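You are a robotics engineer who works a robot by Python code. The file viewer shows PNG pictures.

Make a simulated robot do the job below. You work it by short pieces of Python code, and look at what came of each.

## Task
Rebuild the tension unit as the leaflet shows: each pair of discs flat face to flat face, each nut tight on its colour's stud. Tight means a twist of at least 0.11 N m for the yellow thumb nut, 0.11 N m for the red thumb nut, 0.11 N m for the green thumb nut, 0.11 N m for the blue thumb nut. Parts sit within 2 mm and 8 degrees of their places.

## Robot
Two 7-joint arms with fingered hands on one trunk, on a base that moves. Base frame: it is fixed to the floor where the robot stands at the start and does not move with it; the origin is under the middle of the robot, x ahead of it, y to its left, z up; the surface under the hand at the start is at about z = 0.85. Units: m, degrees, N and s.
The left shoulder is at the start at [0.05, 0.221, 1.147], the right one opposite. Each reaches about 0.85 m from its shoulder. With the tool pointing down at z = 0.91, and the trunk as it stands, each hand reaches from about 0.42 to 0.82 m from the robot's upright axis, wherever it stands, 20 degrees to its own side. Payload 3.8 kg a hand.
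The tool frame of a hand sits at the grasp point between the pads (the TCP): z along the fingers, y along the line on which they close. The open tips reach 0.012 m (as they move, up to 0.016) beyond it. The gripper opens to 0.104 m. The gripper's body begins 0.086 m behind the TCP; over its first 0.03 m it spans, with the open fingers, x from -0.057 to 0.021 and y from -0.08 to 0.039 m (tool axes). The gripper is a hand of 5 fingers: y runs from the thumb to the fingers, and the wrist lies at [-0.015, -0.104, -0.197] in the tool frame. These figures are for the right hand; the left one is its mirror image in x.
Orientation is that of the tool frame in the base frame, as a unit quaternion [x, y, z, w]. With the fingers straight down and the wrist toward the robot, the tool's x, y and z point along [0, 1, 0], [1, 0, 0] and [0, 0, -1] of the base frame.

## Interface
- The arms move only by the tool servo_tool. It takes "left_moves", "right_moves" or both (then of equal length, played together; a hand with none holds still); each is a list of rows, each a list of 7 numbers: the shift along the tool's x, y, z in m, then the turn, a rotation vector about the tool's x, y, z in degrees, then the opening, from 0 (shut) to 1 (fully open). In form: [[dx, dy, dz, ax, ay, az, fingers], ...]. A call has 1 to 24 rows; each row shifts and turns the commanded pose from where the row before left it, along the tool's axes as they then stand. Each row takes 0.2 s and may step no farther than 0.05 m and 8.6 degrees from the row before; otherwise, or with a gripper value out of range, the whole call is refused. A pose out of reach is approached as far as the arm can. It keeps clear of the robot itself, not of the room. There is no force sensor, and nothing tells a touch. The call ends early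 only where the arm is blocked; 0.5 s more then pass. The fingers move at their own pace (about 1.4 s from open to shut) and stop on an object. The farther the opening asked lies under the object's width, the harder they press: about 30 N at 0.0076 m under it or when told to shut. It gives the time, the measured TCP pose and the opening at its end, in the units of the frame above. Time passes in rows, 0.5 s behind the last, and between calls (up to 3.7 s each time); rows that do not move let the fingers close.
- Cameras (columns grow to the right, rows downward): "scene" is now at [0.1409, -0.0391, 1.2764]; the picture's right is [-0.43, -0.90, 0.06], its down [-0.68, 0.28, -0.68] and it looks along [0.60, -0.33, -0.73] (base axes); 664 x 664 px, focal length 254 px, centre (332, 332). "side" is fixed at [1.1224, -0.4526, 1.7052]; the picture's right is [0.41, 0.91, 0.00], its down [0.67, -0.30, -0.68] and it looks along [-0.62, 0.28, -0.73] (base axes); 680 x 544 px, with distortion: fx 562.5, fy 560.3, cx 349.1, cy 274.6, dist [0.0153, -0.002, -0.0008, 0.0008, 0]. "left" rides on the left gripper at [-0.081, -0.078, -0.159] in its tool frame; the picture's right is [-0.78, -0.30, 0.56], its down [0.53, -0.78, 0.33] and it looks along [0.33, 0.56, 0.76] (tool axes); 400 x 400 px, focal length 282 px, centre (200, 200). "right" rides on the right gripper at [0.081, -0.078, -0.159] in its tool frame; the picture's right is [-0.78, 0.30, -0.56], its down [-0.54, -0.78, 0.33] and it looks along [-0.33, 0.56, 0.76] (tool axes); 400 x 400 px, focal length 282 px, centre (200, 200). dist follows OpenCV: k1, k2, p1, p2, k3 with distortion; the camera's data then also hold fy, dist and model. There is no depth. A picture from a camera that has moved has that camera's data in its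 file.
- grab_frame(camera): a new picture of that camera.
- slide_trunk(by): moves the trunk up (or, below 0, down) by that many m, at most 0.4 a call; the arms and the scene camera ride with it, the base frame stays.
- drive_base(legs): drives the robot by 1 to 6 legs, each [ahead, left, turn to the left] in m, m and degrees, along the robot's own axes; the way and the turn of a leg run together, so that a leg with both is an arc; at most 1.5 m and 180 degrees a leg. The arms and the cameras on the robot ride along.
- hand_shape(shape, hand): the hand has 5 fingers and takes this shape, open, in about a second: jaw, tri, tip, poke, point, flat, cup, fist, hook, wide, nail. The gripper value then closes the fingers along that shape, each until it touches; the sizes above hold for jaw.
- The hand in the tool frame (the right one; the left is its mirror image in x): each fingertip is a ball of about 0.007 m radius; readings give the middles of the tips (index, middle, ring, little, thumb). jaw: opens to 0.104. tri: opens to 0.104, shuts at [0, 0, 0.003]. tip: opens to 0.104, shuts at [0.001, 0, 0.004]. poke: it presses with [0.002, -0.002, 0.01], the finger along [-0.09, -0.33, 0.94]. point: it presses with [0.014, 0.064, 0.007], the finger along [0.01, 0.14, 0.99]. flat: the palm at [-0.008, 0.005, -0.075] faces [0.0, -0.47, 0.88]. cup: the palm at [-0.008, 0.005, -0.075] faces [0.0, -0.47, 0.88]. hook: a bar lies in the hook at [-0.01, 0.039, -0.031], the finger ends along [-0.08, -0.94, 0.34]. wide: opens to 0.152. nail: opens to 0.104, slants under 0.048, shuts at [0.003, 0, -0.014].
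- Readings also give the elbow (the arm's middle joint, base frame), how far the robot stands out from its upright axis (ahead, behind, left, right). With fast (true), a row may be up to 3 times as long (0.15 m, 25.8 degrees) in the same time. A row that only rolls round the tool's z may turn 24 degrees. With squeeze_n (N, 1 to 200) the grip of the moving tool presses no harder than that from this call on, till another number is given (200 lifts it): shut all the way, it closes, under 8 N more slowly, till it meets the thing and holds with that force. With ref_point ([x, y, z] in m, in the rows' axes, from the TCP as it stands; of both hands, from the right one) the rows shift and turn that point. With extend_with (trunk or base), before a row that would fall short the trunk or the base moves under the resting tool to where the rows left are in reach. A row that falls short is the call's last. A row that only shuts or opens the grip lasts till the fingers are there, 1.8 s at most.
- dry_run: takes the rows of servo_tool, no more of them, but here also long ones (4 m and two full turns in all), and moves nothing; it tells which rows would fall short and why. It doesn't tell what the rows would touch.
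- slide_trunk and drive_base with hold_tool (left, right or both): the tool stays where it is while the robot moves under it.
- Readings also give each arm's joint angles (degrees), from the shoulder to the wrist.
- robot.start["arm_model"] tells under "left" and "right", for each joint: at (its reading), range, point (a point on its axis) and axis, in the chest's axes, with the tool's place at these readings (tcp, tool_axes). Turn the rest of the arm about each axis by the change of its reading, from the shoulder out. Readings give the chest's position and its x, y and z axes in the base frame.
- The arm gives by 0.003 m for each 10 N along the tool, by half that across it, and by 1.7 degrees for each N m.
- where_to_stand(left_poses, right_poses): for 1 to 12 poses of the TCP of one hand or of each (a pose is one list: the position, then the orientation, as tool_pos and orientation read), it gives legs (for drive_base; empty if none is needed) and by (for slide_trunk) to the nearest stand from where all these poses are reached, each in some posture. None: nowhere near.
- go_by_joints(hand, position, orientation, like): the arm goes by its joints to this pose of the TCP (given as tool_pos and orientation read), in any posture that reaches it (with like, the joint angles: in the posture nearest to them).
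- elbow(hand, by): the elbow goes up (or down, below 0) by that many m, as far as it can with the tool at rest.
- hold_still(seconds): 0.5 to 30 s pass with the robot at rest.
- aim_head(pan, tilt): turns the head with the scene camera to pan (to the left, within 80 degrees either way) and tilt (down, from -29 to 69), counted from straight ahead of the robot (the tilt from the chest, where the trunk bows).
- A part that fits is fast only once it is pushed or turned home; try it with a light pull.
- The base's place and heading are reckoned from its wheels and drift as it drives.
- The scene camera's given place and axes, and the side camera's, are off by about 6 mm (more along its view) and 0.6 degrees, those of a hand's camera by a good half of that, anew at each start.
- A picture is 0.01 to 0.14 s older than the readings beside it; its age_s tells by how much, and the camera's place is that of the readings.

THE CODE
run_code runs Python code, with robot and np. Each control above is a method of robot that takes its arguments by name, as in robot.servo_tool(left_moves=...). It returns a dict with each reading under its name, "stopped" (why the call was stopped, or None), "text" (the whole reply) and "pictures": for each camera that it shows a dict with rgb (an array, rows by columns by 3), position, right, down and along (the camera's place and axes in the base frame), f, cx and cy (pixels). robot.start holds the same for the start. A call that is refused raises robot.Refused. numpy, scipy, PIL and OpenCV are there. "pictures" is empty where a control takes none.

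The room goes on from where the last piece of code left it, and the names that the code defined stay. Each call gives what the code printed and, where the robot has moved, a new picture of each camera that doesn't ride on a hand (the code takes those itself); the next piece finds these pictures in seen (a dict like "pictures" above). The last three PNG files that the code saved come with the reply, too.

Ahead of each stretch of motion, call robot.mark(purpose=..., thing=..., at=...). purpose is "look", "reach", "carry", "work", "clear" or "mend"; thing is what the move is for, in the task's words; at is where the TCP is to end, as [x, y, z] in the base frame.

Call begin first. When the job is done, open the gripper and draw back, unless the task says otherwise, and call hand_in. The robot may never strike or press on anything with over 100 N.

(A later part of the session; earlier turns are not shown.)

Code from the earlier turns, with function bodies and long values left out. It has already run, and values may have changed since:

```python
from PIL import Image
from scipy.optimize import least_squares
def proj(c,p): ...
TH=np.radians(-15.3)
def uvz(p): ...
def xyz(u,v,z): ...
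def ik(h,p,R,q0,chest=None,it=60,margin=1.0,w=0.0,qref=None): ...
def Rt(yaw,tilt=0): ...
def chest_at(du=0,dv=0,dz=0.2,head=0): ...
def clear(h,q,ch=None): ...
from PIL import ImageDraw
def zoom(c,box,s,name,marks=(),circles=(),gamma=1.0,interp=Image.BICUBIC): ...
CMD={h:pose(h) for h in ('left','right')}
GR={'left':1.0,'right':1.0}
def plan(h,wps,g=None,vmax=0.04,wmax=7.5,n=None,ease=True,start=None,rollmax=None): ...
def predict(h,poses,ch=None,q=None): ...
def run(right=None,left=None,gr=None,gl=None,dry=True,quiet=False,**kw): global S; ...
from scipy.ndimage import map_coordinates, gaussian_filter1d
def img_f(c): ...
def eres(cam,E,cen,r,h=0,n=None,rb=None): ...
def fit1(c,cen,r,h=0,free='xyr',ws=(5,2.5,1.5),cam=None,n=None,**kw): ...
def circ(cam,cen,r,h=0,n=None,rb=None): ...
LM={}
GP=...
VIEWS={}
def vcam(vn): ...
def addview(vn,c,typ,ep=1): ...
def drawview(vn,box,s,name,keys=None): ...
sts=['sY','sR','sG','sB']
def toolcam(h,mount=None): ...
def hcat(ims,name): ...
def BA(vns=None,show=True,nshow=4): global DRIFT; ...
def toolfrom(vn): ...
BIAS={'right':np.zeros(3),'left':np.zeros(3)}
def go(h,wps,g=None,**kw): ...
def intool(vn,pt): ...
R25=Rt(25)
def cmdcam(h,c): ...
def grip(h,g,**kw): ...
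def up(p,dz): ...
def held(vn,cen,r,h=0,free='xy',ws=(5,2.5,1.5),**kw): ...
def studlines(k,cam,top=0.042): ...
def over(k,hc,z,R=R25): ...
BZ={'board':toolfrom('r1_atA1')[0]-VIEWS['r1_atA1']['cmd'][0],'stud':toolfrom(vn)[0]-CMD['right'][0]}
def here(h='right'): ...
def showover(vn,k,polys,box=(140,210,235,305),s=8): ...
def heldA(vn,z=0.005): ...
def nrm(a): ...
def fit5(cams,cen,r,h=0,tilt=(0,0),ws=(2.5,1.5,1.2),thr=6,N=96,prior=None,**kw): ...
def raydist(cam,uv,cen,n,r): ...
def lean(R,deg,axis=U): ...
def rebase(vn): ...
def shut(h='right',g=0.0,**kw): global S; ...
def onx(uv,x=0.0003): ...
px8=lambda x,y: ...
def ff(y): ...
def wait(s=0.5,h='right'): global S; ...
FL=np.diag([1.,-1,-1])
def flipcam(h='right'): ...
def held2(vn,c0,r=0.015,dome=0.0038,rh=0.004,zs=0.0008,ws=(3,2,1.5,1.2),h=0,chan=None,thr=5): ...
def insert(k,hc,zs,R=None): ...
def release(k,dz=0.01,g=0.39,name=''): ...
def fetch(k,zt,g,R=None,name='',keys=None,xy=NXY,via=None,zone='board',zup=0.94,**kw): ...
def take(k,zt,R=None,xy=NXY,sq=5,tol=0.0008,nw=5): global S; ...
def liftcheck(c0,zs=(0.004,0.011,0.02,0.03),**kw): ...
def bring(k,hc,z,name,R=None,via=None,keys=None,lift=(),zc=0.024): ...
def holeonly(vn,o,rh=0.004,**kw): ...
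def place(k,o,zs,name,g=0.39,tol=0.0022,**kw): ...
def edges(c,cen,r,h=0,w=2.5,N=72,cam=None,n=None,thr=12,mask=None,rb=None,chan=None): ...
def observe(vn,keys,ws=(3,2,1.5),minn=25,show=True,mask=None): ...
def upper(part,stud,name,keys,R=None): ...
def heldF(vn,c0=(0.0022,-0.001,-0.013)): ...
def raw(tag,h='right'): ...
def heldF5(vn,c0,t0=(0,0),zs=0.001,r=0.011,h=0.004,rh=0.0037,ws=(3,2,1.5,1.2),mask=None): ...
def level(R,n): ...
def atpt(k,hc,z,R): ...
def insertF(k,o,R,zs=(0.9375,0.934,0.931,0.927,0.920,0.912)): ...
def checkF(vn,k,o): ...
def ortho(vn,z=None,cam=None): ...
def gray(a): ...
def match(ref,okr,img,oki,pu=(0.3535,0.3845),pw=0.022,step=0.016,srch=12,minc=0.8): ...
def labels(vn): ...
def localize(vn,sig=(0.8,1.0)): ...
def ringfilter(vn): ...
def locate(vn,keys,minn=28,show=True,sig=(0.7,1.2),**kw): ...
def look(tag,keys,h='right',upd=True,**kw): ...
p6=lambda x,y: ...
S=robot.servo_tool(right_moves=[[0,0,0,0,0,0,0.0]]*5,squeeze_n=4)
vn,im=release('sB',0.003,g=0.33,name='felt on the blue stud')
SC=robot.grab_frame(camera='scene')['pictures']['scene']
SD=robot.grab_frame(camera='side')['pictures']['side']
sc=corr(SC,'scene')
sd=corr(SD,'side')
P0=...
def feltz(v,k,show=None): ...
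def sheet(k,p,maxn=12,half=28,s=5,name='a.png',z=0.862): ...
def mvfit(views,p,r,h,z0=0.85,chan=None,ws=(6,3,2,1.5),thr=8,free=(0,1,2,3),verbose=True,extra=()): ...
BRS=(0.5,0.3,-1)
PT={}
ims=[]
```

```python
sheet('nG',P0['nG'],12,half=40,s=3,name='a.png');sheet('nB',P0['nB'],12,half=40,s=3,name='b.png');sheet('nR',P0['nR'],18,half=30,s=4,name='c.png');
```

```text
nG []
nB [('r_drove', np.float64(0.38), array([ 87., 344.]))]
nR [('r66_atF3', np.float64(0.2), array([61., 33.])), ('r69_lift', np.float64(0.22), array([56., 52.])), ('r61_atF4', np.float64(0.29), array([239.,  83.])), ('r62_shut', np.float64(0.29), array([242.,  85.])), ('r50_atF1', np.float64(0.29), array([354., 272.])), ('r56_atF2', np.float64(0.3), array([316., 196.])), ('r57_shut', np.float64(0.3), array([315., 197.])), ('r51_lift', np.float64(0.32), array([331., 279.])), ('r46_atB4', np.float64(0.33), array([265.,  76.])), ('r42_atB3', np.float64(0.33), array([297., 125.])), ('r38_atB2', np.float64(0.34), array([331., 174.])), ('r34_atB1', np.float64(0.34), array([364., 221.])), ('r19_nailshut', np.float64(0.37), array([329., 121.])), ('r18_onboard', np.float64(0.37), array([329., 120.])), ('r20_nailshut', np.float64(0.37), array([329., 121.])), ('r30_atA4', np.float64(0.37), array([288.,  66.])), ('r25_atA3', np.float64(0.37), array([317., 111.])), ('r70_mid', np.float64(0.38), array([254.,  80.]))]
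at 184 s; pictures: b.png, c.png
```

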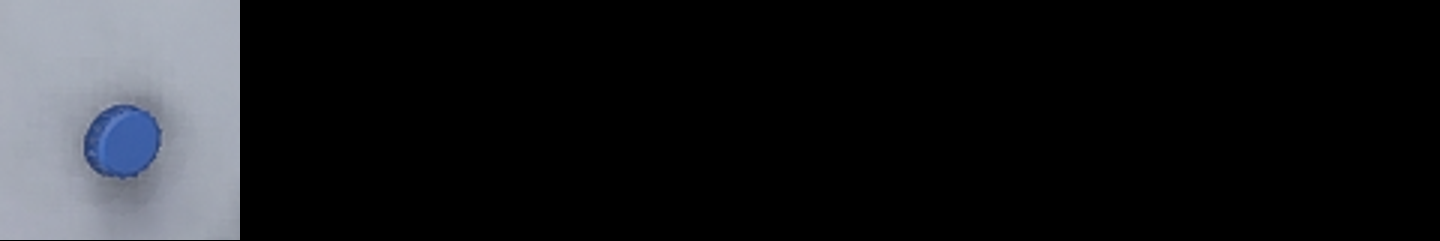

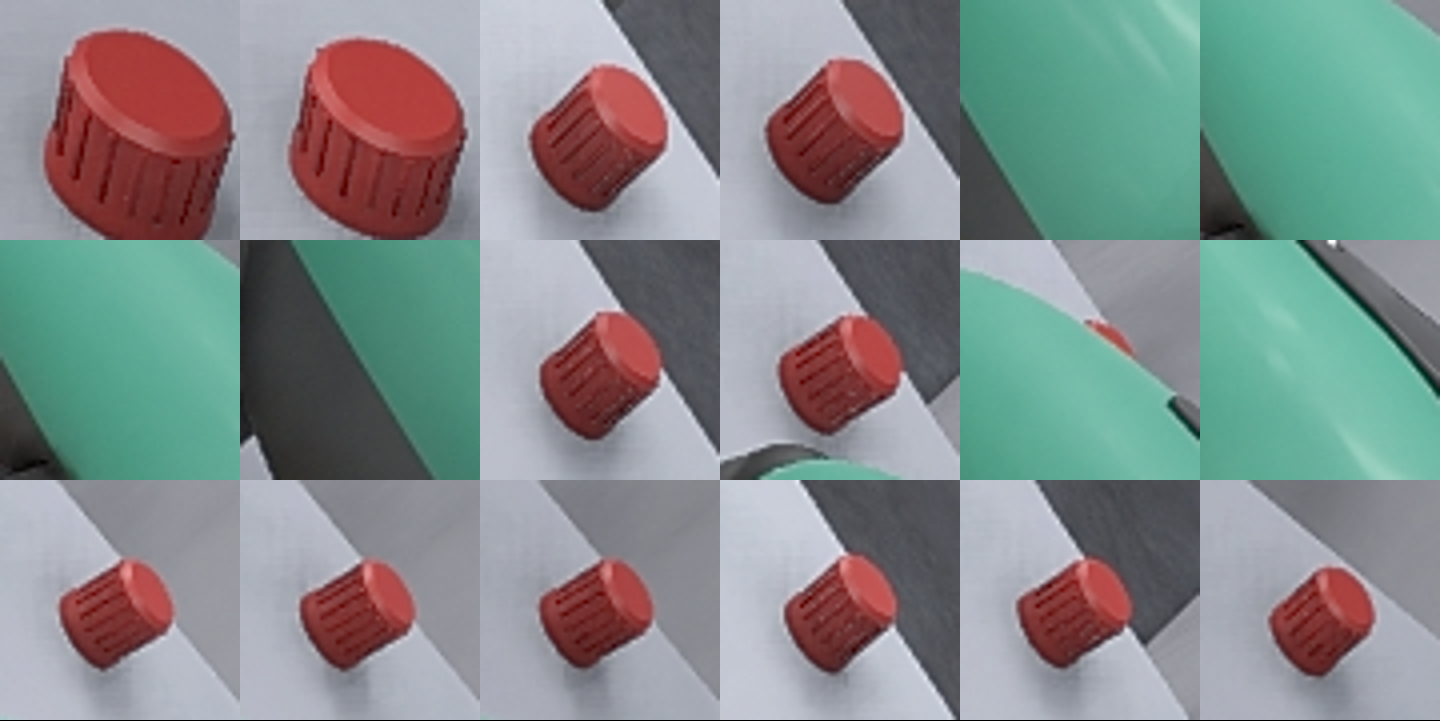

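```python
RED=(1,-0.5,-0.5);GRN=(-0.5,1,-0.5);BLU=(-0.8,-0.2,1);YEL=(0.5,0.5,-1);BLK=(-.33,-.33,-.33)
PT['nR']=mvfit(['r66_atF3','r61_atF4','r46_atB4','r42_atB3','r19_nailshut','r30_atA4','r25_atA3','r18_onboard'],P0['nR'],0.014,0.024,chan=RED)
rN,hN=PT['nR'][1:]
fx=[(SC,sc,'sc'),(SD,sd,'sd')]
print('check with fixed cams');mvfit([],P0['nR'],rN,hN,chan=RED,free=(0,1),extra=fx[:1],ws=(4,2,1.5));mvfit([],P0['nR'],rN,hN,chan=RED,free=(0,1),extra=fx[1:],ws=(4,2,1.5))
mvfit([],P0['bf'],0.0076,0.018,chan=BRS,free=(0,1),extra=fx[1:],ws=(4,2,1.5))
mvfit([],P0['bn'],0.0076,0.018,chan=BRS,free=(0,1),extra=fx[1:],ws=(4,2,1.5))
mvfit([],P0['kn'],0.0076,0.018,chan=BLK,free=(0,1),extra=fx[1:],ws=(4,2,1.5))
print('kf');PT['kf']=mvfit([],P0['kf'],0.0076,0.018,chan=BLK,free=(0,1),extra=fx[1:],ws=(4,2,1.5))
print('nG');mvfit([],P0['nG'],rN,hN,chan=GRN,free=(0,1),extra=fx[:1],ws=(4,2,1.5));mvfit([],P0['nG'],rN,hN,chan=GRN,free=(0,1),extra=fx[1:],ws=(4,2,1.5))
PT['nG']=mvfit([],P0['nG'],rN,hN,chan=GRN,free=(0,1),extra=fx,ws=(4,2,1.5))
print('nB');PT['nB']=mvfit(['r_drove'],P0['nB'],rN,hN,chan=BLU,free=(0,1),extra=fx[1:],ws=(4,2,1.5))
print('nY');PT['nY']=mvfit([],P0['nY'],rN,hN,chan=YEL,free=(0,1),extra=fx[1:],ws=(4,2,1.5))
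ims=[]
for k,v in (('nR','r66_atF3'),('nR','r61_atF4'),('nR','r19_nailshut')):
    cam=vcam(v);u=proj(cam,PT[k][0]-[0,0,0.012]).round().astype(int)
    ims.append(zoom(VIEWS[v]['c'],(u[0]-34,u[1]-34,u[0]+34,u[1]+34),7,None,circles=[circ(cam,*PT[k])],gamma=0.7))
hcat(ims,'a.png')
```

```text
[ 0.8091 -0.3191  0.872 ] r 0.01328 h 0.02199 [('r66_atF3', 72, 0.21), ('r61_atF4', 72, 0.38), ('r46_atB4', 72, 0.33), ('r42_atB3', 72, 0.25), ('r19_nailshut', 72, 0.38), ('r30_atA4', 72, 0.27), ('r25_atA3', 72, 0.62), ('r18_onboard', 72, 0.27)]
check with fixed cams
[ 0.8081 -0.3167  0.872 ] r 0.01328 h 0.02199 [('sc', 72, 0.22)]
[ 0.8128 -0.3182  0.872 ] r 0.01328 h 0.02199 [('sd', 72, 0.11)]
[ 0.801  -0.2311  0.868 ] r 0.0076 h 0.018 [('sd', 72, 0.11)]
[ 0.4746 -0.4001  0.868 ] r 0.0076 h 0.018 [('sd', 72, 0.1)]
[0.3326 0.1408 0.868 ] r 0.0076 h 0.018 [('sd', 72, 0.11)]
kf
[ 0.7968 -0.0244  0.868 ] r 0.0076 h 0.018 [('sd', 72, 0.08)]
nG
[ 0.3262 -0.3061  0.872 ] r 0.01328 h 0.02199 [('sc', 37, 0.2)]
[ 0.3271 -0.3057  0.872 ] r 0.01328 h 0.02199 [('sd', 18, 0.06)]
[ 0.3268 -0.3058  0.872 ] r 0.01328 h 0.02199 [('sc', 37, 0.17), ('sd', 19, 0.15)]
nB
[ 0.3817 -0.4602  0.872 ] r 0.01328 h 0.02199 [('r_drove', 72, 0.15), ('sd', 72, 0.3)]
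nY
[0.7811 0.3369 0.872 ] r 0.01328 h 0.02199 [('sd', 72, 0.2)]
at 184 s; pictures: a.png
```

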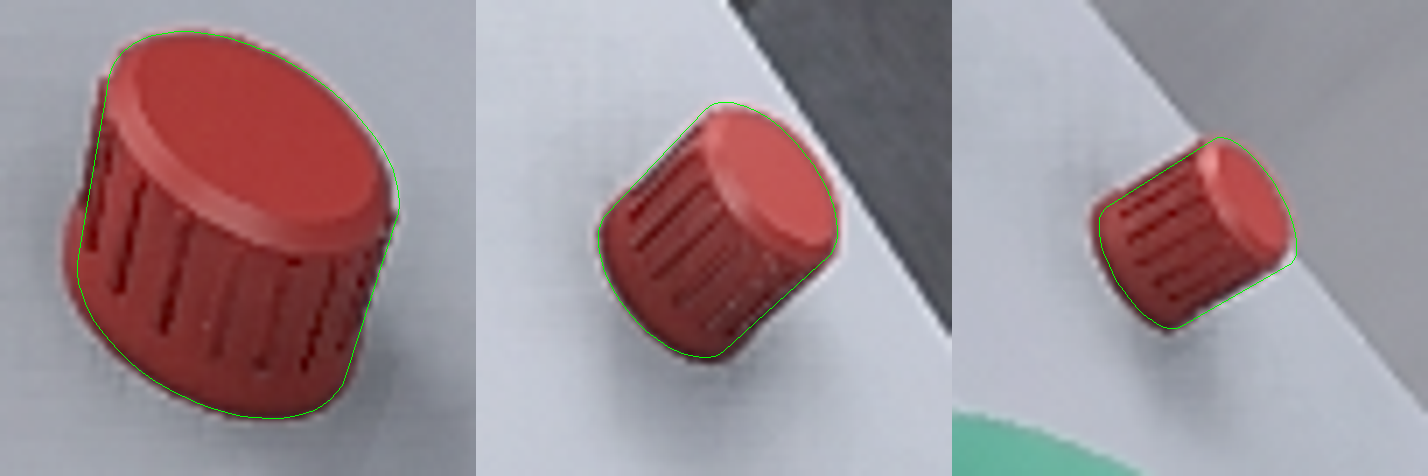

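```python
PT['kn']=(xyz(0.3342,0.1394,0.868),0.0076,0.018)
def reach(h,pp,R,ch,q0=None,margin=3):
    best=None
    seeds=[np.array(S[h+'_joint angles'])]+([np.array([20,30,0,70,0,-20,0.]),np.array([30,45,-30,70,40,-30,0.])] if h=='right' else [np.array([20,30,0,70,0,-20,0.]),np.array([-26,44,-12,124,35,-43,8.])])
    for q0 in seeds:
        q,e,pts=ik(h,xyz(*pp),R,q0,ch,it=80,margin=margin)
        if e<1e-3:
            cl=clear(h,q,ch)
            if best is None or cl[0]>best[1][0]: best=(q.round(),cl)
    return best
du0=uvz(np.r_[S['robot x, y, heading'][:2],0]);print(du0,chest_at(du0[0],du0[1],0.2)[0],chest_at(du0[0],du0[1],0.2,head=np.degrees(TH)))
```

```text
[0.0908 0.0006 0.    ] [ 0.0582 -0.0234  1.3534] (array([ 0.0592, -0.0156,  1.3534]), array([[ 0.9646,  0.2639,  0.    ],
       [-0.2639,  0.9646,  0.    ],
       [ 0.    ,  0.    ,  1.    ]]))
at 184 s; pictures: none, as the robot has not moved
```

```python
HD=np.degrees(TH)
tg={'bf':(0.8006,-0.2312,0.866),'kf':(0.7968,-0.0244,0.866),'nR':(0.809,-0.319,0.866),'sG':(0.4043,-0.1039,0.925),'sB':(0.4038,-0.1688,0.925),'sR':(0.4048,-0.0391,0.925),'sY':(0.4052,0.0259,0.925)}
for dz in (0.2,0.15,0.1,0.05,0.0,-0.05):
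    ch=chest_at(0.0908,0.0006,dz,HD);print('dz',dz)
    for k,pp in tg.items():
        L=[]
        for yaw in (-20,0,20,40,60,80,100,120):
            for tilt in ((0,10) if k[0]!='s' else (0,)):
                b=reach('right',pp,Rt(yaw,tilt),ch)
                if b and b[1][0]>0.0: L.append(f'{yaw}/{tilt}:{b[1][0]*1e3:.0f}')
        print('  ',k,' '.join(L))
```

```text
dz 0.2
   bf 
   kf 
   nR 
   sG -20/0:86 0/0:86 20/0:75 40/0:70 60/0:70 80/0:76 100/0:87 120/0:96
   sB -20/0:97 0/0:92 20/0:92 40/0:83 60/0:65 80/0:69 100/0:83 120/0:102
   sR -20/0:86 0/0:85 20/0:75 40/0:70 60/0:70 80/0:76 100/0:87 120/0:72
   sY -20/0:85 0/0:85 20/0:74 40/0:69 60/0:70 80/0:75 100/0:86 120/0:70
dz 0.15
   bf -20/10:31 0/10:51
   kf 
   nR 
   sG -20/0:86 0/0:86 20/0:75 40/0:70 60/0:70 80/0:76 100/0:87 120/0:94
   sB -20/0:97 20/0:92 40/0:82 60/0:50 80/0:54 100/0:69 120/0:88
   sR -20/0:86 0/0:85 20/0:75 40/0:70 60/0:70 80/0:76 100/0:87 120/0:70
   sY -20/0:85 0/0:85 20/0:74 40/0:69 60/0:70 80/0:75 100/0:86 120/0:69
dz 0.1
   bf -20/0:46 -20/10:31 0/0:46 0/10:51 20/0:46 20/10:51
   kf 
   nR -20/0:46 -20/10:51 0/0:46 0/10:51 20/10:51
   sG 60/0:70 80/0:76 100/0:87 120/0:91
   sB 60/0:38 80/0:42 100/0:59 120/0:79
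   sR -20/0:86 0/0:85 20/0:75 40/0:70 60/0:70 80/0:76 100/0:87 120/0:69
   sY -20/0:85 0/0:85 20/0:74 40/0:69 60/0:70 80/0:75 100/0:86 120/0:67
dz 0.05
   bf -20/0:46 -20/10:31 0/0:46 0/10:51 20/0:46 20/10:51 40/0:46 40/10:51
   kf 
   nR -20/0:46 -20/10:51 0/0:46 0/10:51 20/0:46 20/10:51
   sG 80/0:76 100/0:87 120/0:89
   sB 80/0:31 100/0:50 120/0:72
   sR -20/0:86 80/0:76 100/0:87 120/0:68
   sY -20/0:85 0/0:85 20/0:71 40/0:46 60/0:62 80/0:75 100/0:86 120/0:67
dz 0.0
   bf -20/0:46 -20/10:33 0/0:46 0/10:51 20/0:46 20/10:51 40/0:46 40/10:51
   kf 40/10:6 60/10:23
   nR -20/0:46 -20/10:51 0/0:46 0/10:51 20/0:46 20/10:51 40/10:51
   sG 100/0:82 120/0:86
   sB 80/0:24 100/0:43 120/0:69
   sR 80/0:70 100/0:79 120/0:67
   sY 0/0:63 60/0:24 80/0:45 100/0:61 120/0:66
dz -0.05
   bf -20/0:46 -20/10:16 0/0:46 0/10:27 20/0:46 20/10:49 40/0:46 40/10:51 60/0:46 60/10:51
   kf 40/10:14 60/0:6 60/10:37
   nR -20/0:46 -20/10:30 0/0:46 0/10:46 20/0:46 20/10:51 40/0:46 40/10:51
   sG 100/0:65 120/0:61
   sB 100/0:36 120/0:66
   sR 100/0:40 120/0:46
   sY 0/0:85 80/0:13 100/0:27 120/0:40
at 184 s; pictures: none, as the robot has not moved
```

```python
cam=vcam('r30_atA4')
lines=[proj(cam,np.array([xyz(u,v,z) for v in (-0.45,-0.36)])) for u,z in ((0.503,0.8585),(0.503,0.85))]
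zoom(VIEWS['r30_atA4']['c'],(80,220,220,340),7,'a.png',circles=lines+[circ(cam,*PT['bn'])],gamma=0.7)
for yaw in (0,10,25,40,50):
    print(yaw,reach('right',(0.4748,-0.3998,0.865),Rt(yaw),None))
for yaw in (-90,-70,-50,-25,0):
    print('L',yaw,reach('left',(0.334,0.139,0.865),Rt(yaw),None),reach('left',(0.4052,0.0259,0.92),Rt(yaw),None))
print([k for k in LM])
```

```text
0 (array([-23.,  49.,   1., 101.,  38., -38.,  13.]), (np.float64(0.045), 'fing'))
10 (array([-22.,  57.,  -5.,  98.,  53., -32.,   1.]), (np.float64(0.045), 'fing'))
25 (array([-15.,  65., -15.,  93.,  81., -28., -29.]), (np.float64(0.038), 'elbow'))
40 (array([ -9.,  63., -16.,  86.,  96., -38., -58.]), (np.float64(0.035), 'elbow'))
50 (array([ -5.,  61., -17.,  82., 100., -47., -71.]), (np.float64(0.027), 'wrist'))
L -90 (array([ 32.,  65., -81., 115.,  79., -34., -54.]), (np.float64(0.045), 'fing')) (array([ 45.,  45., -81., 109.,  73., -46., -35.]), (np.float64(0.078), 'fing'))
L -70 (array([ 29.,  68., -83., 120.,  50., -25., -13.]), (np.float64(0.045), 'fing')) (array([ 43.,  48., -83., 116.,  49., -42.,  -0.]), (np.float64(0.07), 'fing'))
L -50 (array([ 22.,  68., -81., 124.,  12., -29.,  35.]), (np.float64(0.045), 'fing')) (array([ 39.,  47., -83., 121.,  25., -48.,  33.]), (np.float64(0.066), 'fing'))
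L -25 (array([ 20.,  65., -84., 128., -11., -48.,  72.]), (np.float64(0.045), 'fing')) (array([ 37.,  43., -85., 123.,   7., -66.,  65.]), (np.float64(0.07), 'fing'))
L 0 (array([ 22.,  57., -89., 128., -15., -71.,  94.]), (np.float64(0.045), 'fing')) (array([ 38.,  35., -88., 121.,   1., -86.,  88.]), (np.float64(0.082), 'fing'))
['A1', 'B1', 'F1', 'A2', 'B2', 'F2', 'A3', 'B3', 'F3', 'A4', 'B4', 'F4', 'sY', 'sR', 'sG', 'sB', 'D', 'pA1', 'pA2', 'pA3', 'pA4', 'pB1', 'pB2', 'pB3', 'pB4', 'pF1', 'pF2', 'pF4', 'pF3']
at 184 s; pictures: a.png
```

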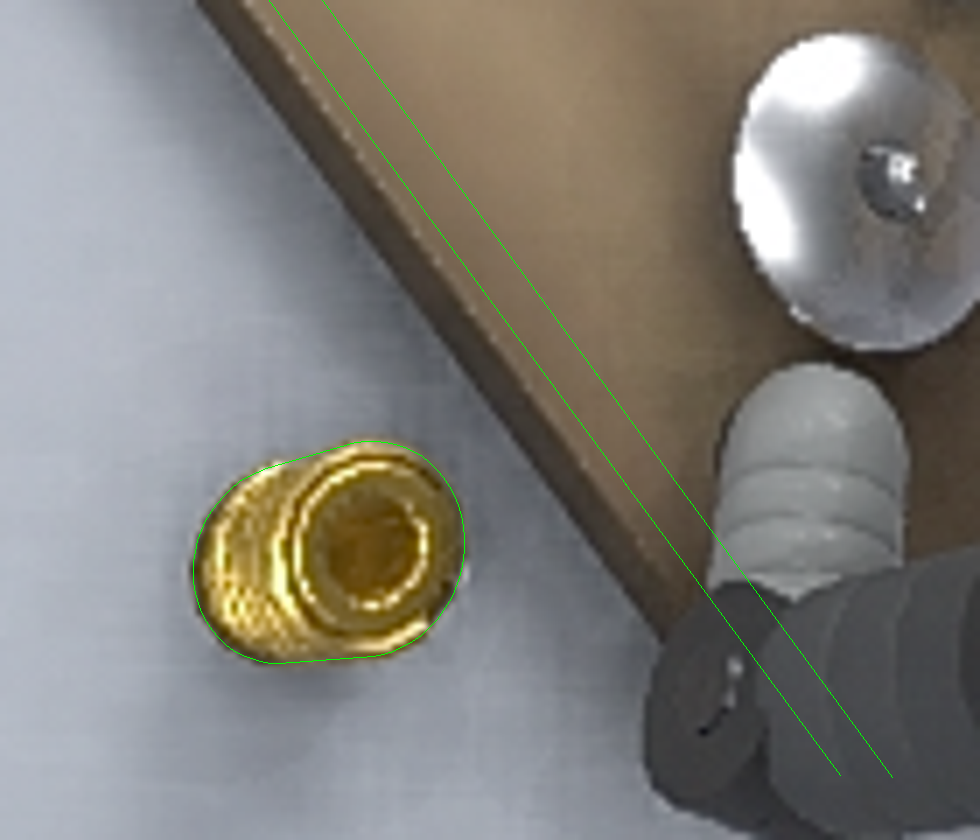

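```python
GP['SP']=dict(z=0.868,r=0.0077,h=0.018)
GP['N']=dict(z=0.872,r=0.0133,h=0.022)
for k,chn in (('bn',BRS),('bf',BRS),('kn',BLK),('kf',BLK)): LM[k]=dict(c=np.r_[PT[k][0][:2],0.868],g='SP',chan=chn)
for k,chn in (('nR',RED),('nG',GRN),('nB',BLU),('nY',YEL)): LM[k]=dict(c=np.r_[PT[k][0][:2],0.872],g='N',chan=chn)
R0_=Rt(0)
robot.mark(purpose='reach',thing='brass spring for the blue stud',at=[float(x) for x in np.round(np.r_[LM['bn']['c'][:2],0.867],3)])
p0=here();Rn=CMD['right'][1]
t=np.r_[LM['bn']['c'][:2],0.915]-BZ['board']
ps=plan('right',[(up(p0,0.036),Rn),(xyz(0.425,-0.24,0.952),Rt(18)),(up(t,0.012),R0_),(t,R0_)],vmax=0.038)
print(len(ps),predict('right',ps),[uvz(p).round(3) for p,_ in ps[:5]])
BIAS['right']=BZ['board'].copy()
run(ps,gr=[0.33,0.33,0.33]+[0.6]*(len(ps)-3))
S=robot.hand_shape(shape='tri',hand='right');GR['right']=1.0
print(S['right_fingertips'])
vn=look('hovbn',['bn','pA4','pA3','pB4','pB3'])
print(intool(vn,LM['bn']['c']))
drawview(vn,(0,0,400,400),3,'a.png',['bn','pA4','pA3','pB4','pB3','nB','nG']);
```

```text
9 (array([-27.,  51.,   8., 109.,  41., -45.,  14.]), np.float64(0.0), (np.float64(0.073), 'elbow')) [array([ 0.407, -0.174,  0.931]), array([ 0.409, -0.181,  0.945]), array([ 0.419, -0.219,  0.951]), array([ 0.431, -0.26 ,  0.952]), array([ 0.445, -0.306,  0.95 ])]
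right t 186.4 uvz [ 0.4747 -0.3988  0.9158] err mm [-0.8  1.5  0.8] deg [-0.25 -0.05  0.35] w 0.0624 q [-27.2, 50.3, 8.5, 109.3, 40.3, -45.2, 13.5]
[[0.0077, 0.0558, 0.0043], [-0.0091, 0.0557, 0.0044], [-0.0257, -0.0073, -0.0551], [-0.036, -0.0078, -0.0614], [0.0005, -0.0578, 0.0015]]
bn [0.8 0.6] 61 0.2 | pA4 [-0.2  1.4] 38 0.26 | pA3 [0.2 1.1] 59 0.18 | pB4 [-0.   0.7] 46 0.27 | pB3 [0.2 0.6] 33 0.15 | 
r74_hovbn labels 0 0 noise [-1.  -0.4  0.4 -0.1 -1.1 -0.4] tool [ 0.4739 -0.3994  0.9162] bias [-1.6  0.9  1.2] rot [-0.14 -0.16  0.15]
[-0.0003  0.0008  0.0482]
at 187 s; pictures: scene, side, a.png
```

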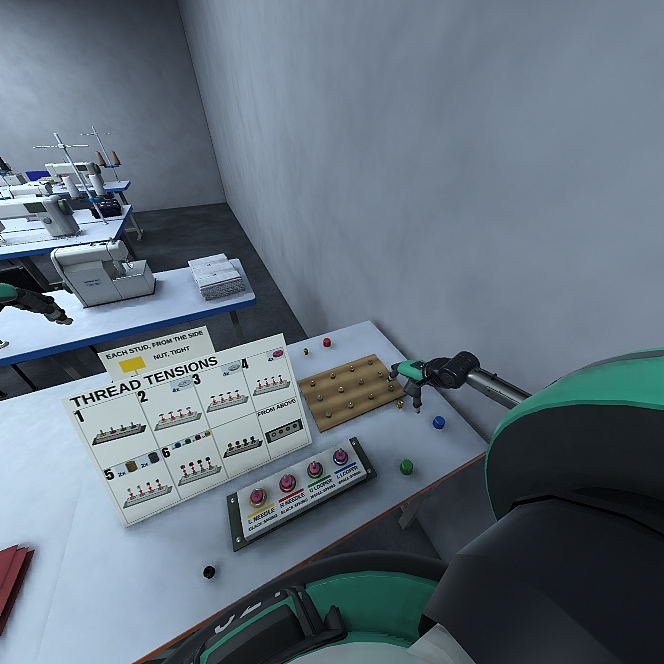

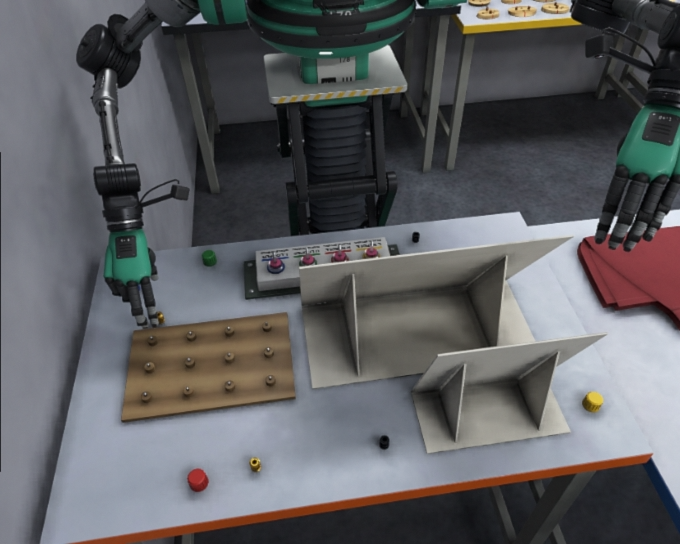

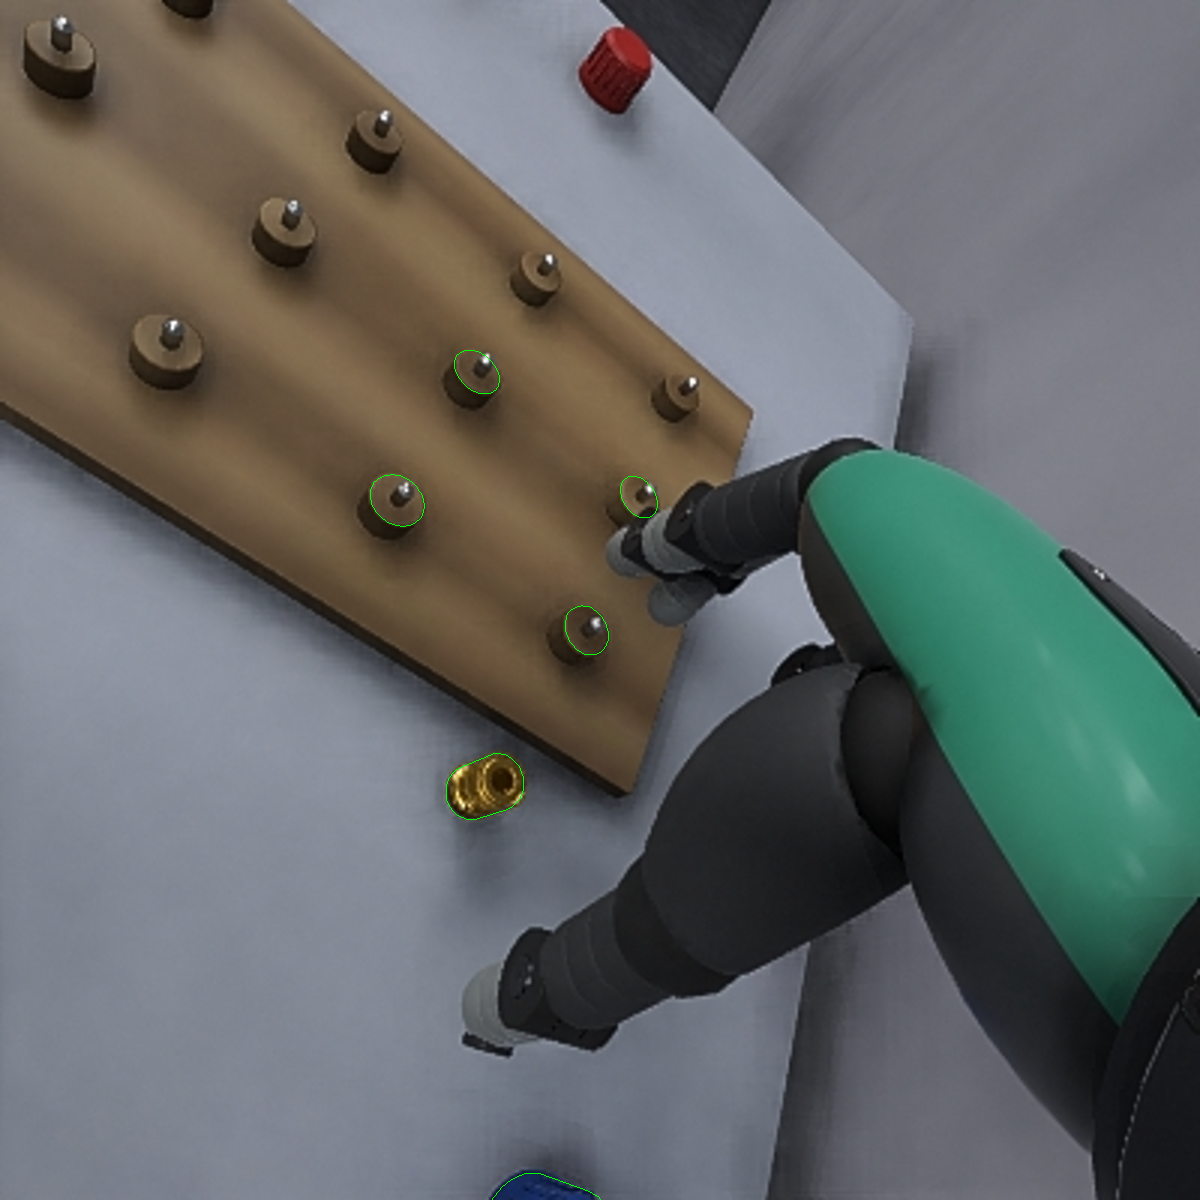

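```python
TXY=(0.0,0.0005)
def tpos(k,zball,R,h='right',xy=TXY):
    """commanded place so that the part's axis is at xy in the tool and the tips' middles at height zball"""
    return np.r_[LM[k]['c'][:2],zball]-R@np.array([xy[0],xy[1],0.0035])-BIAS[h]
t=tpos('bn',0.8635,R0_)
ps=[(up(t,d),R0_) for d in (0.044,0.039,0.033,0.026,0.018,0.010,0.003,0.0)]
run(ps,gr=0.2,squeeze_n=5)
vn=look('atbn',['bn','pA4','pA3','pB4','pB3'])
print(intool(vn,LM['bn']['c']),S['right_fingertips'])
drawview(vn,(140,190,260,310),8,'a.png',['bn']);
```

```text
right t 190.0 uvz [ 0.4751 -0.3996  0.8684] err mm [-0.8  1.1  2.6] deg [-0.27 -0.21  0.35] w 0.0209 q [-23.0, 46.9, 2.1, 101.3, 37.9, -39.4, 10.8]
pA3 [1.5 0.9] 50 0.22 | pB4 [1.5 0.3] 47 0.2 | pB3 [2.  0.2] 37 0.22 | 
r75_atbn labels 0 0 noise [-1.5 -0.9 -0.3 -0.4  1.2  4.2] tool [ 0.474  -0.4007  0.8681] bias [-1.9  0.   2.3] rot [-0.16 -0.04  0.41]
[0.0009 0.0008 0.0001] [[0.0081, 0.0167, 0.0042], [-0.0094, 0.0157, 0.0034], [-0.0254, -0.0081, -0.0564], [-0.036, -0.0078, -0.0614], [0.0, -0.0152, 0.002]]
at 190 s; pictures: scene, side, a.png
```

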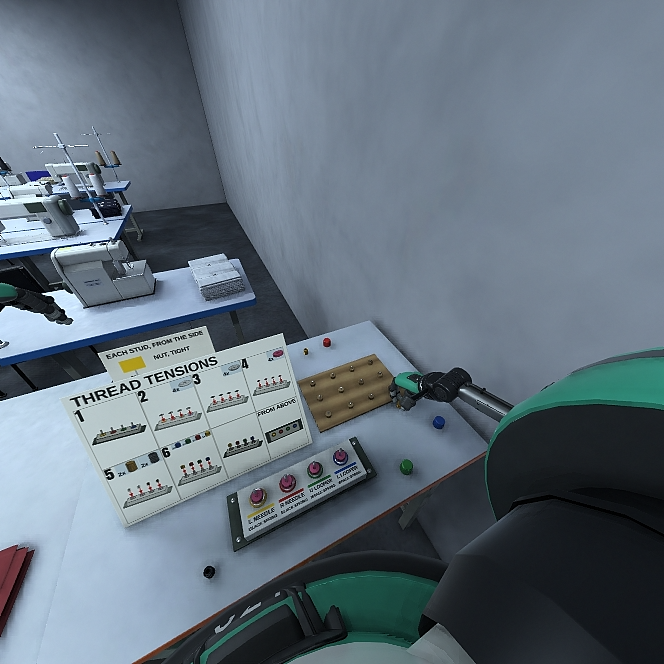

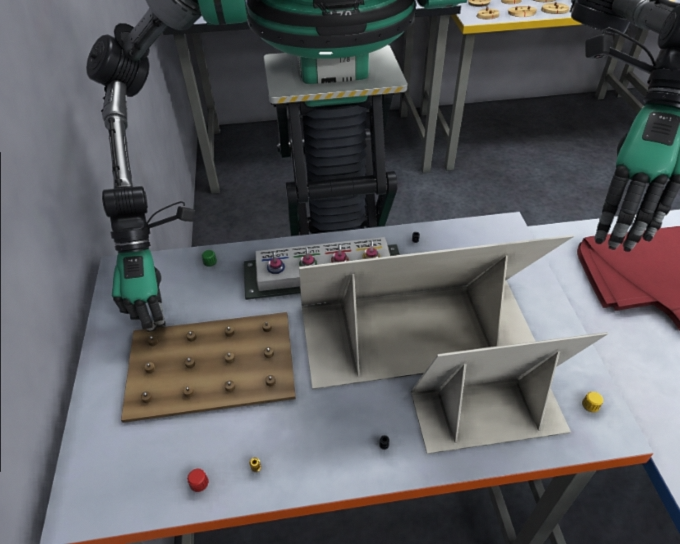

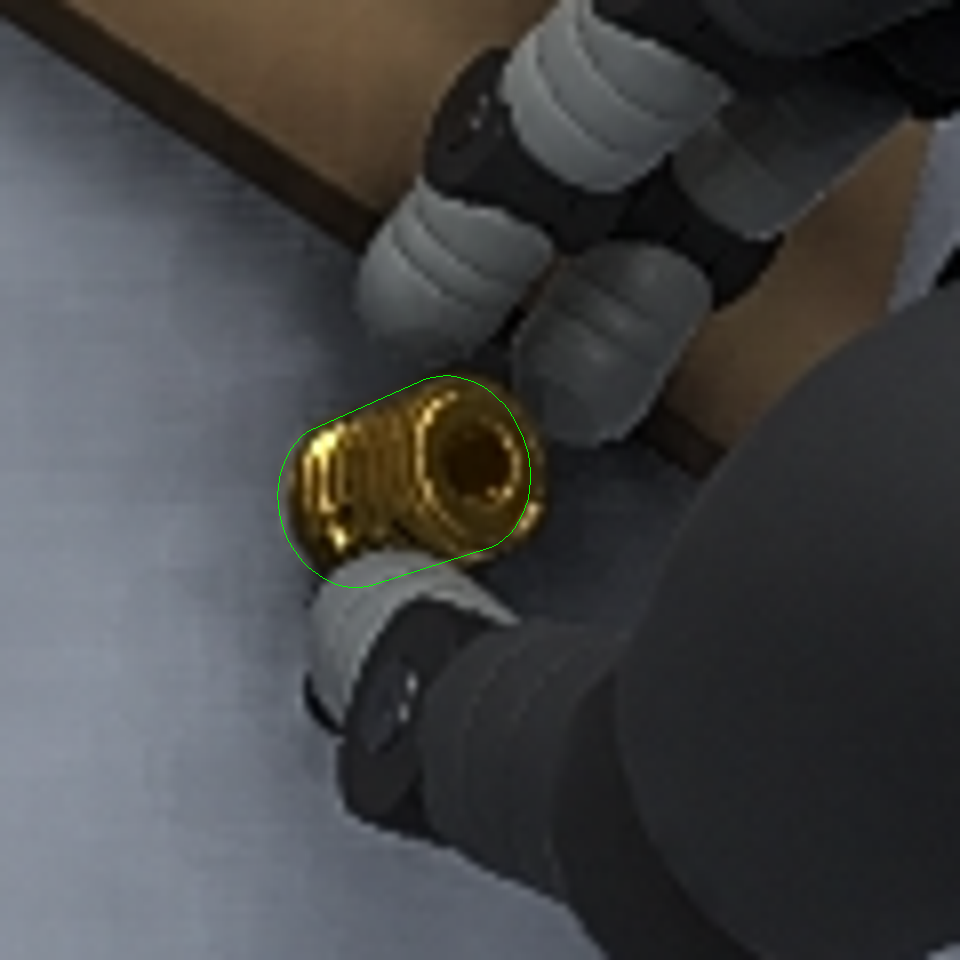

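```python
def heldS(vn,c0,t0=(0,0),zs=0.001,ts=10.0,r=0.0077,h=0.018,rh=0.004,chan=BRS,hchan=None,ws=(3,2,1.5,1.2),thr=5,mask=None,quiet=False,ys=None):
    """tube or cap in the hand: c0 = its middle in tool axes; returns middle, axis (pointing up, tool axes)"""
    v=VIEWS[vn];cam=flipcam(v['typ']);x=np.r_[FL@np.array(c0)*1e3,np.array(t0)*57.3];x0=x.copy()
    nn=lambda y:np.r_[y[3:5]/57.3,1]/np.linalg.norm(np.r_[y[3:5]/57.3,1])
    top=lambda y:y[:3]*1e-3+0.5*h*nn(y)
    for w in ws:
        n=nn(x);E=edges(v['c'],top(x),r,h,w,N=120,cam=cam,n=n,thr=thr,chan=chan,mask=mask)
        # extra points along the straight sides
        Es=[]
        d=cam['position']-top(x);d=d-(d@n)*n;d/=np.linalg.norm(d);sd_=np.cross(n,d)
        def sidept(y,sg,fr):
            n_=nn(y);d=cam['position']-y[:3]*1e-3;d=d-(d@n_)*n_;L=np.linalg.norm(d);d/=L;s_=np.cross(n_,d);c_=r/L
            return y[:3]*1e-3+fr*h*n_+r*(sg*s_*np.sqrt(1-c_*c_)+c_*d),sg*s_
        im=img_f(v['c']);s=np.arange(-w-1,w+1.01,0.2)
        for sg in (-1,1):
            for fr in np.linspace(-0.4,0.4,14):
                P,rad=sidept(x,sg,fr);uv=proj(cam,P);tg=proj(cam,P+1e-4*n)-uv;tg/=np.linalg.norm(tg);nm=np.array([tg[1],-tg[0]]);nm*=np.sign(nm@(proj(cam,P+1e-4*rad)-uv))
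                xy=uv+s[:,None]*nm;prof=np.stack([map_coordinates(im[...,k],[xy[:,1]-0.5,xy[:,0]-0.5],order=1,mode='nearest') for k in range(3)],-1)
                g=np.maximum(-gaussian_filter1d(prof@np.array(chan,float),2.5,order=1)/0.2,0);gw=g*np.exp(-0.5*(s/(w*0.9))**2);gw[:4]=0;gw[-4:]=0;j=gw.argmax()
                while 1<j<len(s)-2 and g[j+1]>g[j]: j+=1
                while 1<j<len(s)-2 and g[j-1]>g[j]: j-=1
                if j<=3 or j>=len(s)-4 or g[j]<thr: continue
                e=uv+s[j]*nm
                if mask is not None and mask[int(e[1]),int(e[0])]: continue
                Es.append((sg,fr,e,nm))
        Eh=edges(v['c'],top(x),rh,0,min(w,1.5),N=36,cam=cam,n=n,thr=3,chan=hchan) if hchan is not None else np.zeros((0,5))
        def f(y):
            n=nn(y);o=[eres(cam,E,top(y),r,h,n),[(proj(cam,sidept(y,sg,fr)[0])-e)@nm for sg,fr,e,nm in Es]]
            if len(Eh)>8: eh=eres(cam,Eh,top(y),rh,0,n);o.append(eh-np.median(eh))
            return np.concatenate(o)
        def g(y):
            e=f(y);sc=0.25*w;return np.r_[np.sign(e)*sc*np.sqrt(np.log1p((e/sc)**2))/0.7,(y[2]-x0[2])/(zs*1e3),(y[3:5]-x0[3:5])/ts,[] if ys is None else (y[:2]-x0[:2])/(ys*1e3)]
        x=least_squares(g,x).x
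    n=nn(x);e=f(x)
    o=dict(top=FL@top(x),mid=FL@x[:3]*1e-3,n=FL@n,bot=FL@(top(x)-h*n),t=x[3:5]/57.3,polys=[circ(cam,top(x),r,h,n)]+([circ(cam,top(x),rh,0,n)] if rh else []),pts=np.r_[E[:,1:3],np.array([e_ for _,_,e_,_ in Es]).reshape(-1,2),Eh[:,1:3]])
    if not quiet: print('mid',o['mid'],'bot',o['bot'],'n',o['n'],'tilt',np.degrees(np.arccos(n[2])).round(1),'inl',int((np.abs(e)<0.5).sum()),len(e))
    return o
def showheld(vn,o,box=(160,215,230,285),s=10,name='a.png',extra=(),gamma=0.6):
    i1=zoom(VIEWS[vn]['c'],box,s,None,circles=o['polys']+list(extra),gamma=gamma);d=ImageDraw.Draw(i1)
    for u in o['pts']: x,y=(u[0]-box[0])*s,(u[1]-box[1])*s;d.ellipse([x-1.5,y-1.5,x+1.5,y+1.5],fill=(255,0,0))
    hcat([i1,zoom(VIEWS[vn]['c'],box,s,None,gamma=gamma)],name)
o=heldS(vn,(0.0,0.001,0.008),hchan=(-0.6,-0.4,0),zs=0.0007);showheld(vn,o)
```

```text
mid [0.0004 0.0007 0.008 ] bot [0.0006 0.001  0.017 ] n [-0.0226 -0.0364 -0.9991] tilt 2.5 inl 105 162
at 190 s; pictures: a.png
```

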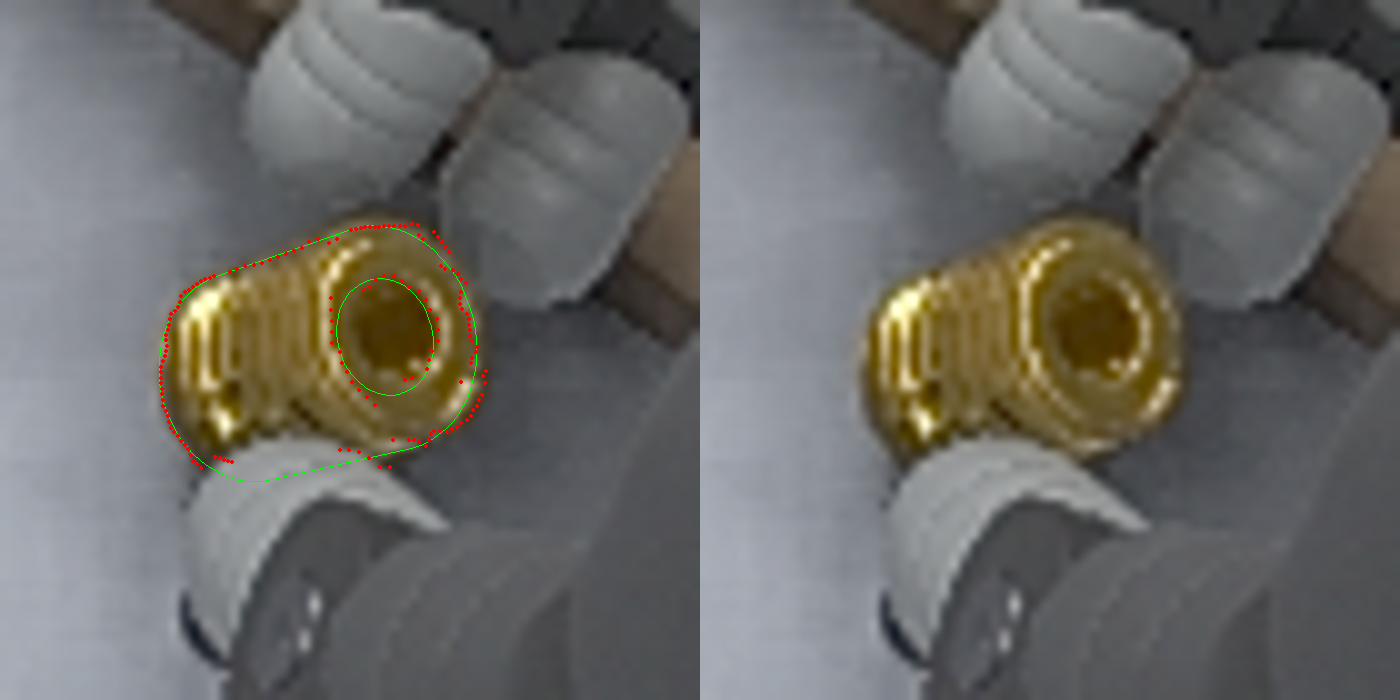

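```python
def close(h='right',sq=5,nw=4,g=0.0):
    global S
    S=robot.servo_tool(**{h+'_moves':[[0,0,0,0,0,0,g]]*nw},squeeze_n=sq);GR[h]=g
    print('t',S['time_s'],'w',S[h+'_gripper_width'],S[h+'_fingertips'][0],S[h+'_fingertips'][1],S[h+'_fingertips'][4],S['stopped'])
close(sq=5,nw=4)
v2=raw('shutbn')
o1=heldS(v2,o['mid'],hchan=(-0.6,-0.4,0),zs=0.0007);showheld(v2,o1)
```

```text
t 191.9 w 0.0089 [0.0089, 0.011, 0.0045] [-0.0089, 0.0096, 0.0037] [-0.0002, -0.0124, 0.0021] None
mid [0.0015 0.0022 0.0078] bot [0.0013 0.002  0.0168] n [ 0.021   0.0218 -0.9995] tilt 1.7 inl 102 153
at 192 s; pictures: scene, side, a.png
```

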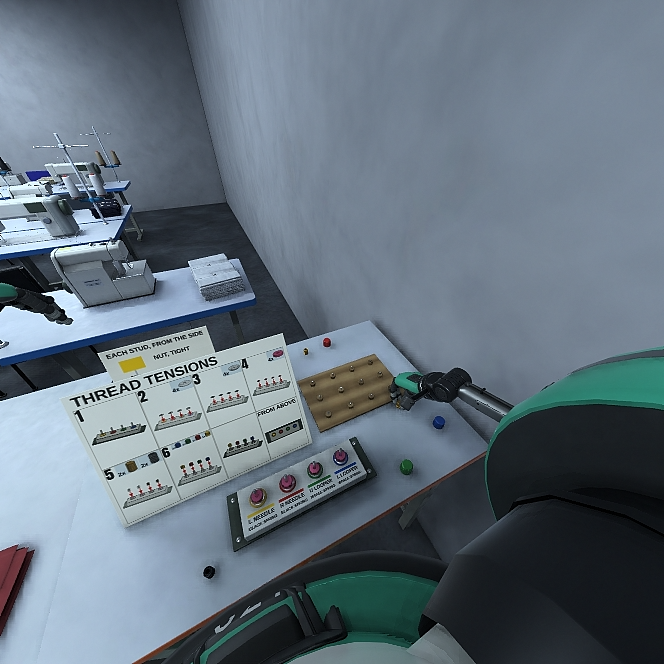

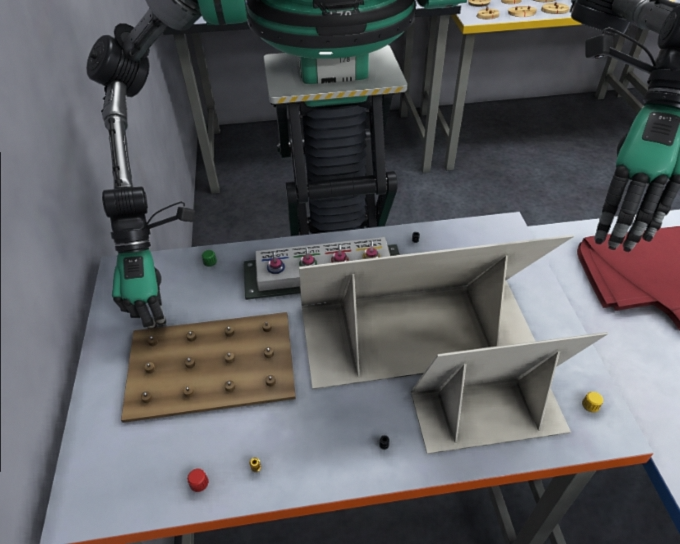

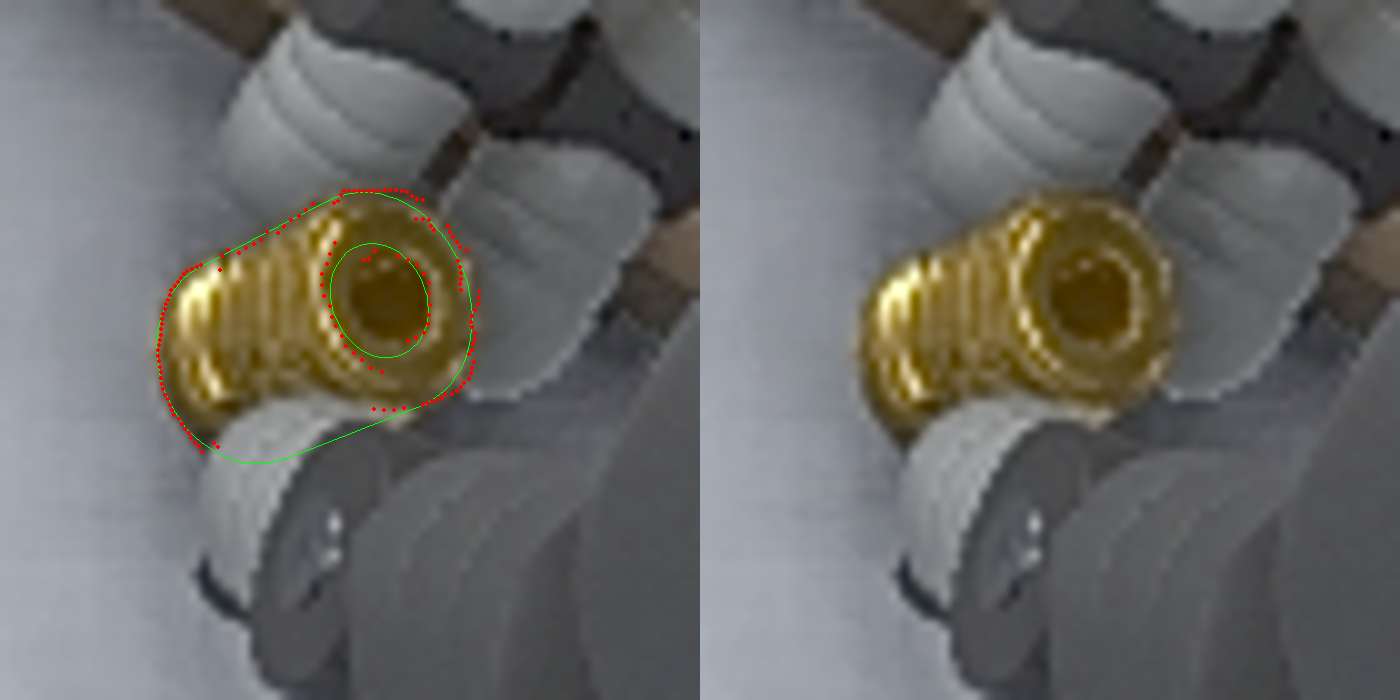

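```python
def carry(h,k,hc,zpt,R,name,via,lift=(0.006,0.018),bias=None,zend=None,top=0.014,keys=None):
    """bring the tool point hc to height zpt on the line of stud k"""
    tgt=atpt(k,hc,zpt,R);robot.mark(purpose='carry',thing=name,at=[float(x) for x in np.round(np.r_[tgt[:2],zend or tgt[2]-0.03],3)])
    b=BZ['stud'] if bias is None else bias
    p0=here(h);R0=CMD[h][1];t=tgt-b
    ps=[(up(p0,d),R0) for d in lift]
    ps+=plan(h,list(via)+[(up(t,top),R)],start=ps[-1] if ps else None,vmax=0.036)+[(up(t,0.004),R),(t,R)]
    q,e,cl=predict(h,ps);print(len(ps),q,e,cl);assert cl[0]>0.008
    BIAS[h]=b.copy()
    run(**{h:ps})
    vn=look('over'+k,keys or [s for s in sts if s!=k],h=h,sig=(0.7,1.0))
    print('stud tip in tool',intool(vn,np.r_[LM[k]['c'][:2],0.9325]))
    return vn
def studpolys(vn,k):
    cam=vcam(vn);return [circ(cam,np.r_[LM[k]['c'][:2],0.9315],0.003,0.028)]
Rv=level(R25,o1['n']+np.array([0.01,0.015,0]))
vn=carry('right','sB',o1['bot'],0.9365,Rv,'brass spring on the blue stud',[(xyz(0.465,-0.37,0.925),Rt(5)),(xyz(0.43,-0.25,0.966),Rt(18))])
o2=heldS(vn,o1['mid'],o1['t'],hchan=(-0.6,-0.4,0),zs=0.0007)
p,R=toolfrom(vn);print('bot - stud',uvz(p+R@o2['bot']-LM['sB']['c']),'axis',uvz(R@o2['n']),S['right_fingertips'])
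showheld(vn,o2,box=(145,215,230,300),s=9,extra=studpolys(vn,'sB'))
```

```text
13 [-27.  46. -11. 135.  25. -53.  16.] 0.0001 (np.float64(0.052), 'fing')
right t 195.0 uvz [ 0.4023 -0.1714  0.9525] err mm [-0.5  1.1  0.6] deg [-0.1   0.08  0.12] w 0.0106 q [-26.4, 45.7, -11.5, 134.9, 24.5, -53.9, 15.4]
sY [ 0.1 -0. ] 32 0.17 | sR [-0.1  0.1] 49 0.2 | sG [-0.1 -0. ] 56 0.2 | 
r77_oversB labels 9 0.05 noise [ 0.3 -0.9  0.5 -1.3  0.   1.5] tool [ 0.4029 -0.1723  0.9531] bias [0.1 0.2 1.2] rot [-0.13  0.04  0.14]
stud tip in tool [0.0022 0.0016 0.0207]
mid [0.0014 0.0021 0.0076] bot [0.0013 0.0017 0.0166] n [ 0.0088  0.0459 -0.9989] tilt 2.7 inl 95 152
bot - stud [ 0.0004 -0.0009  0.0471] axis [ 0.0178 -0.014   0.9997] [[0.0089, 0.011, 0.0045], [-0.0076, 0.0087, 0.0031], [-0.0248, -0.0049, -0.0634], [-0.0369, -0.0062, -0.0689], [0.0004, -0.0112, 0.0023]]
at 195 s; pictures: scene, side, a.png
```

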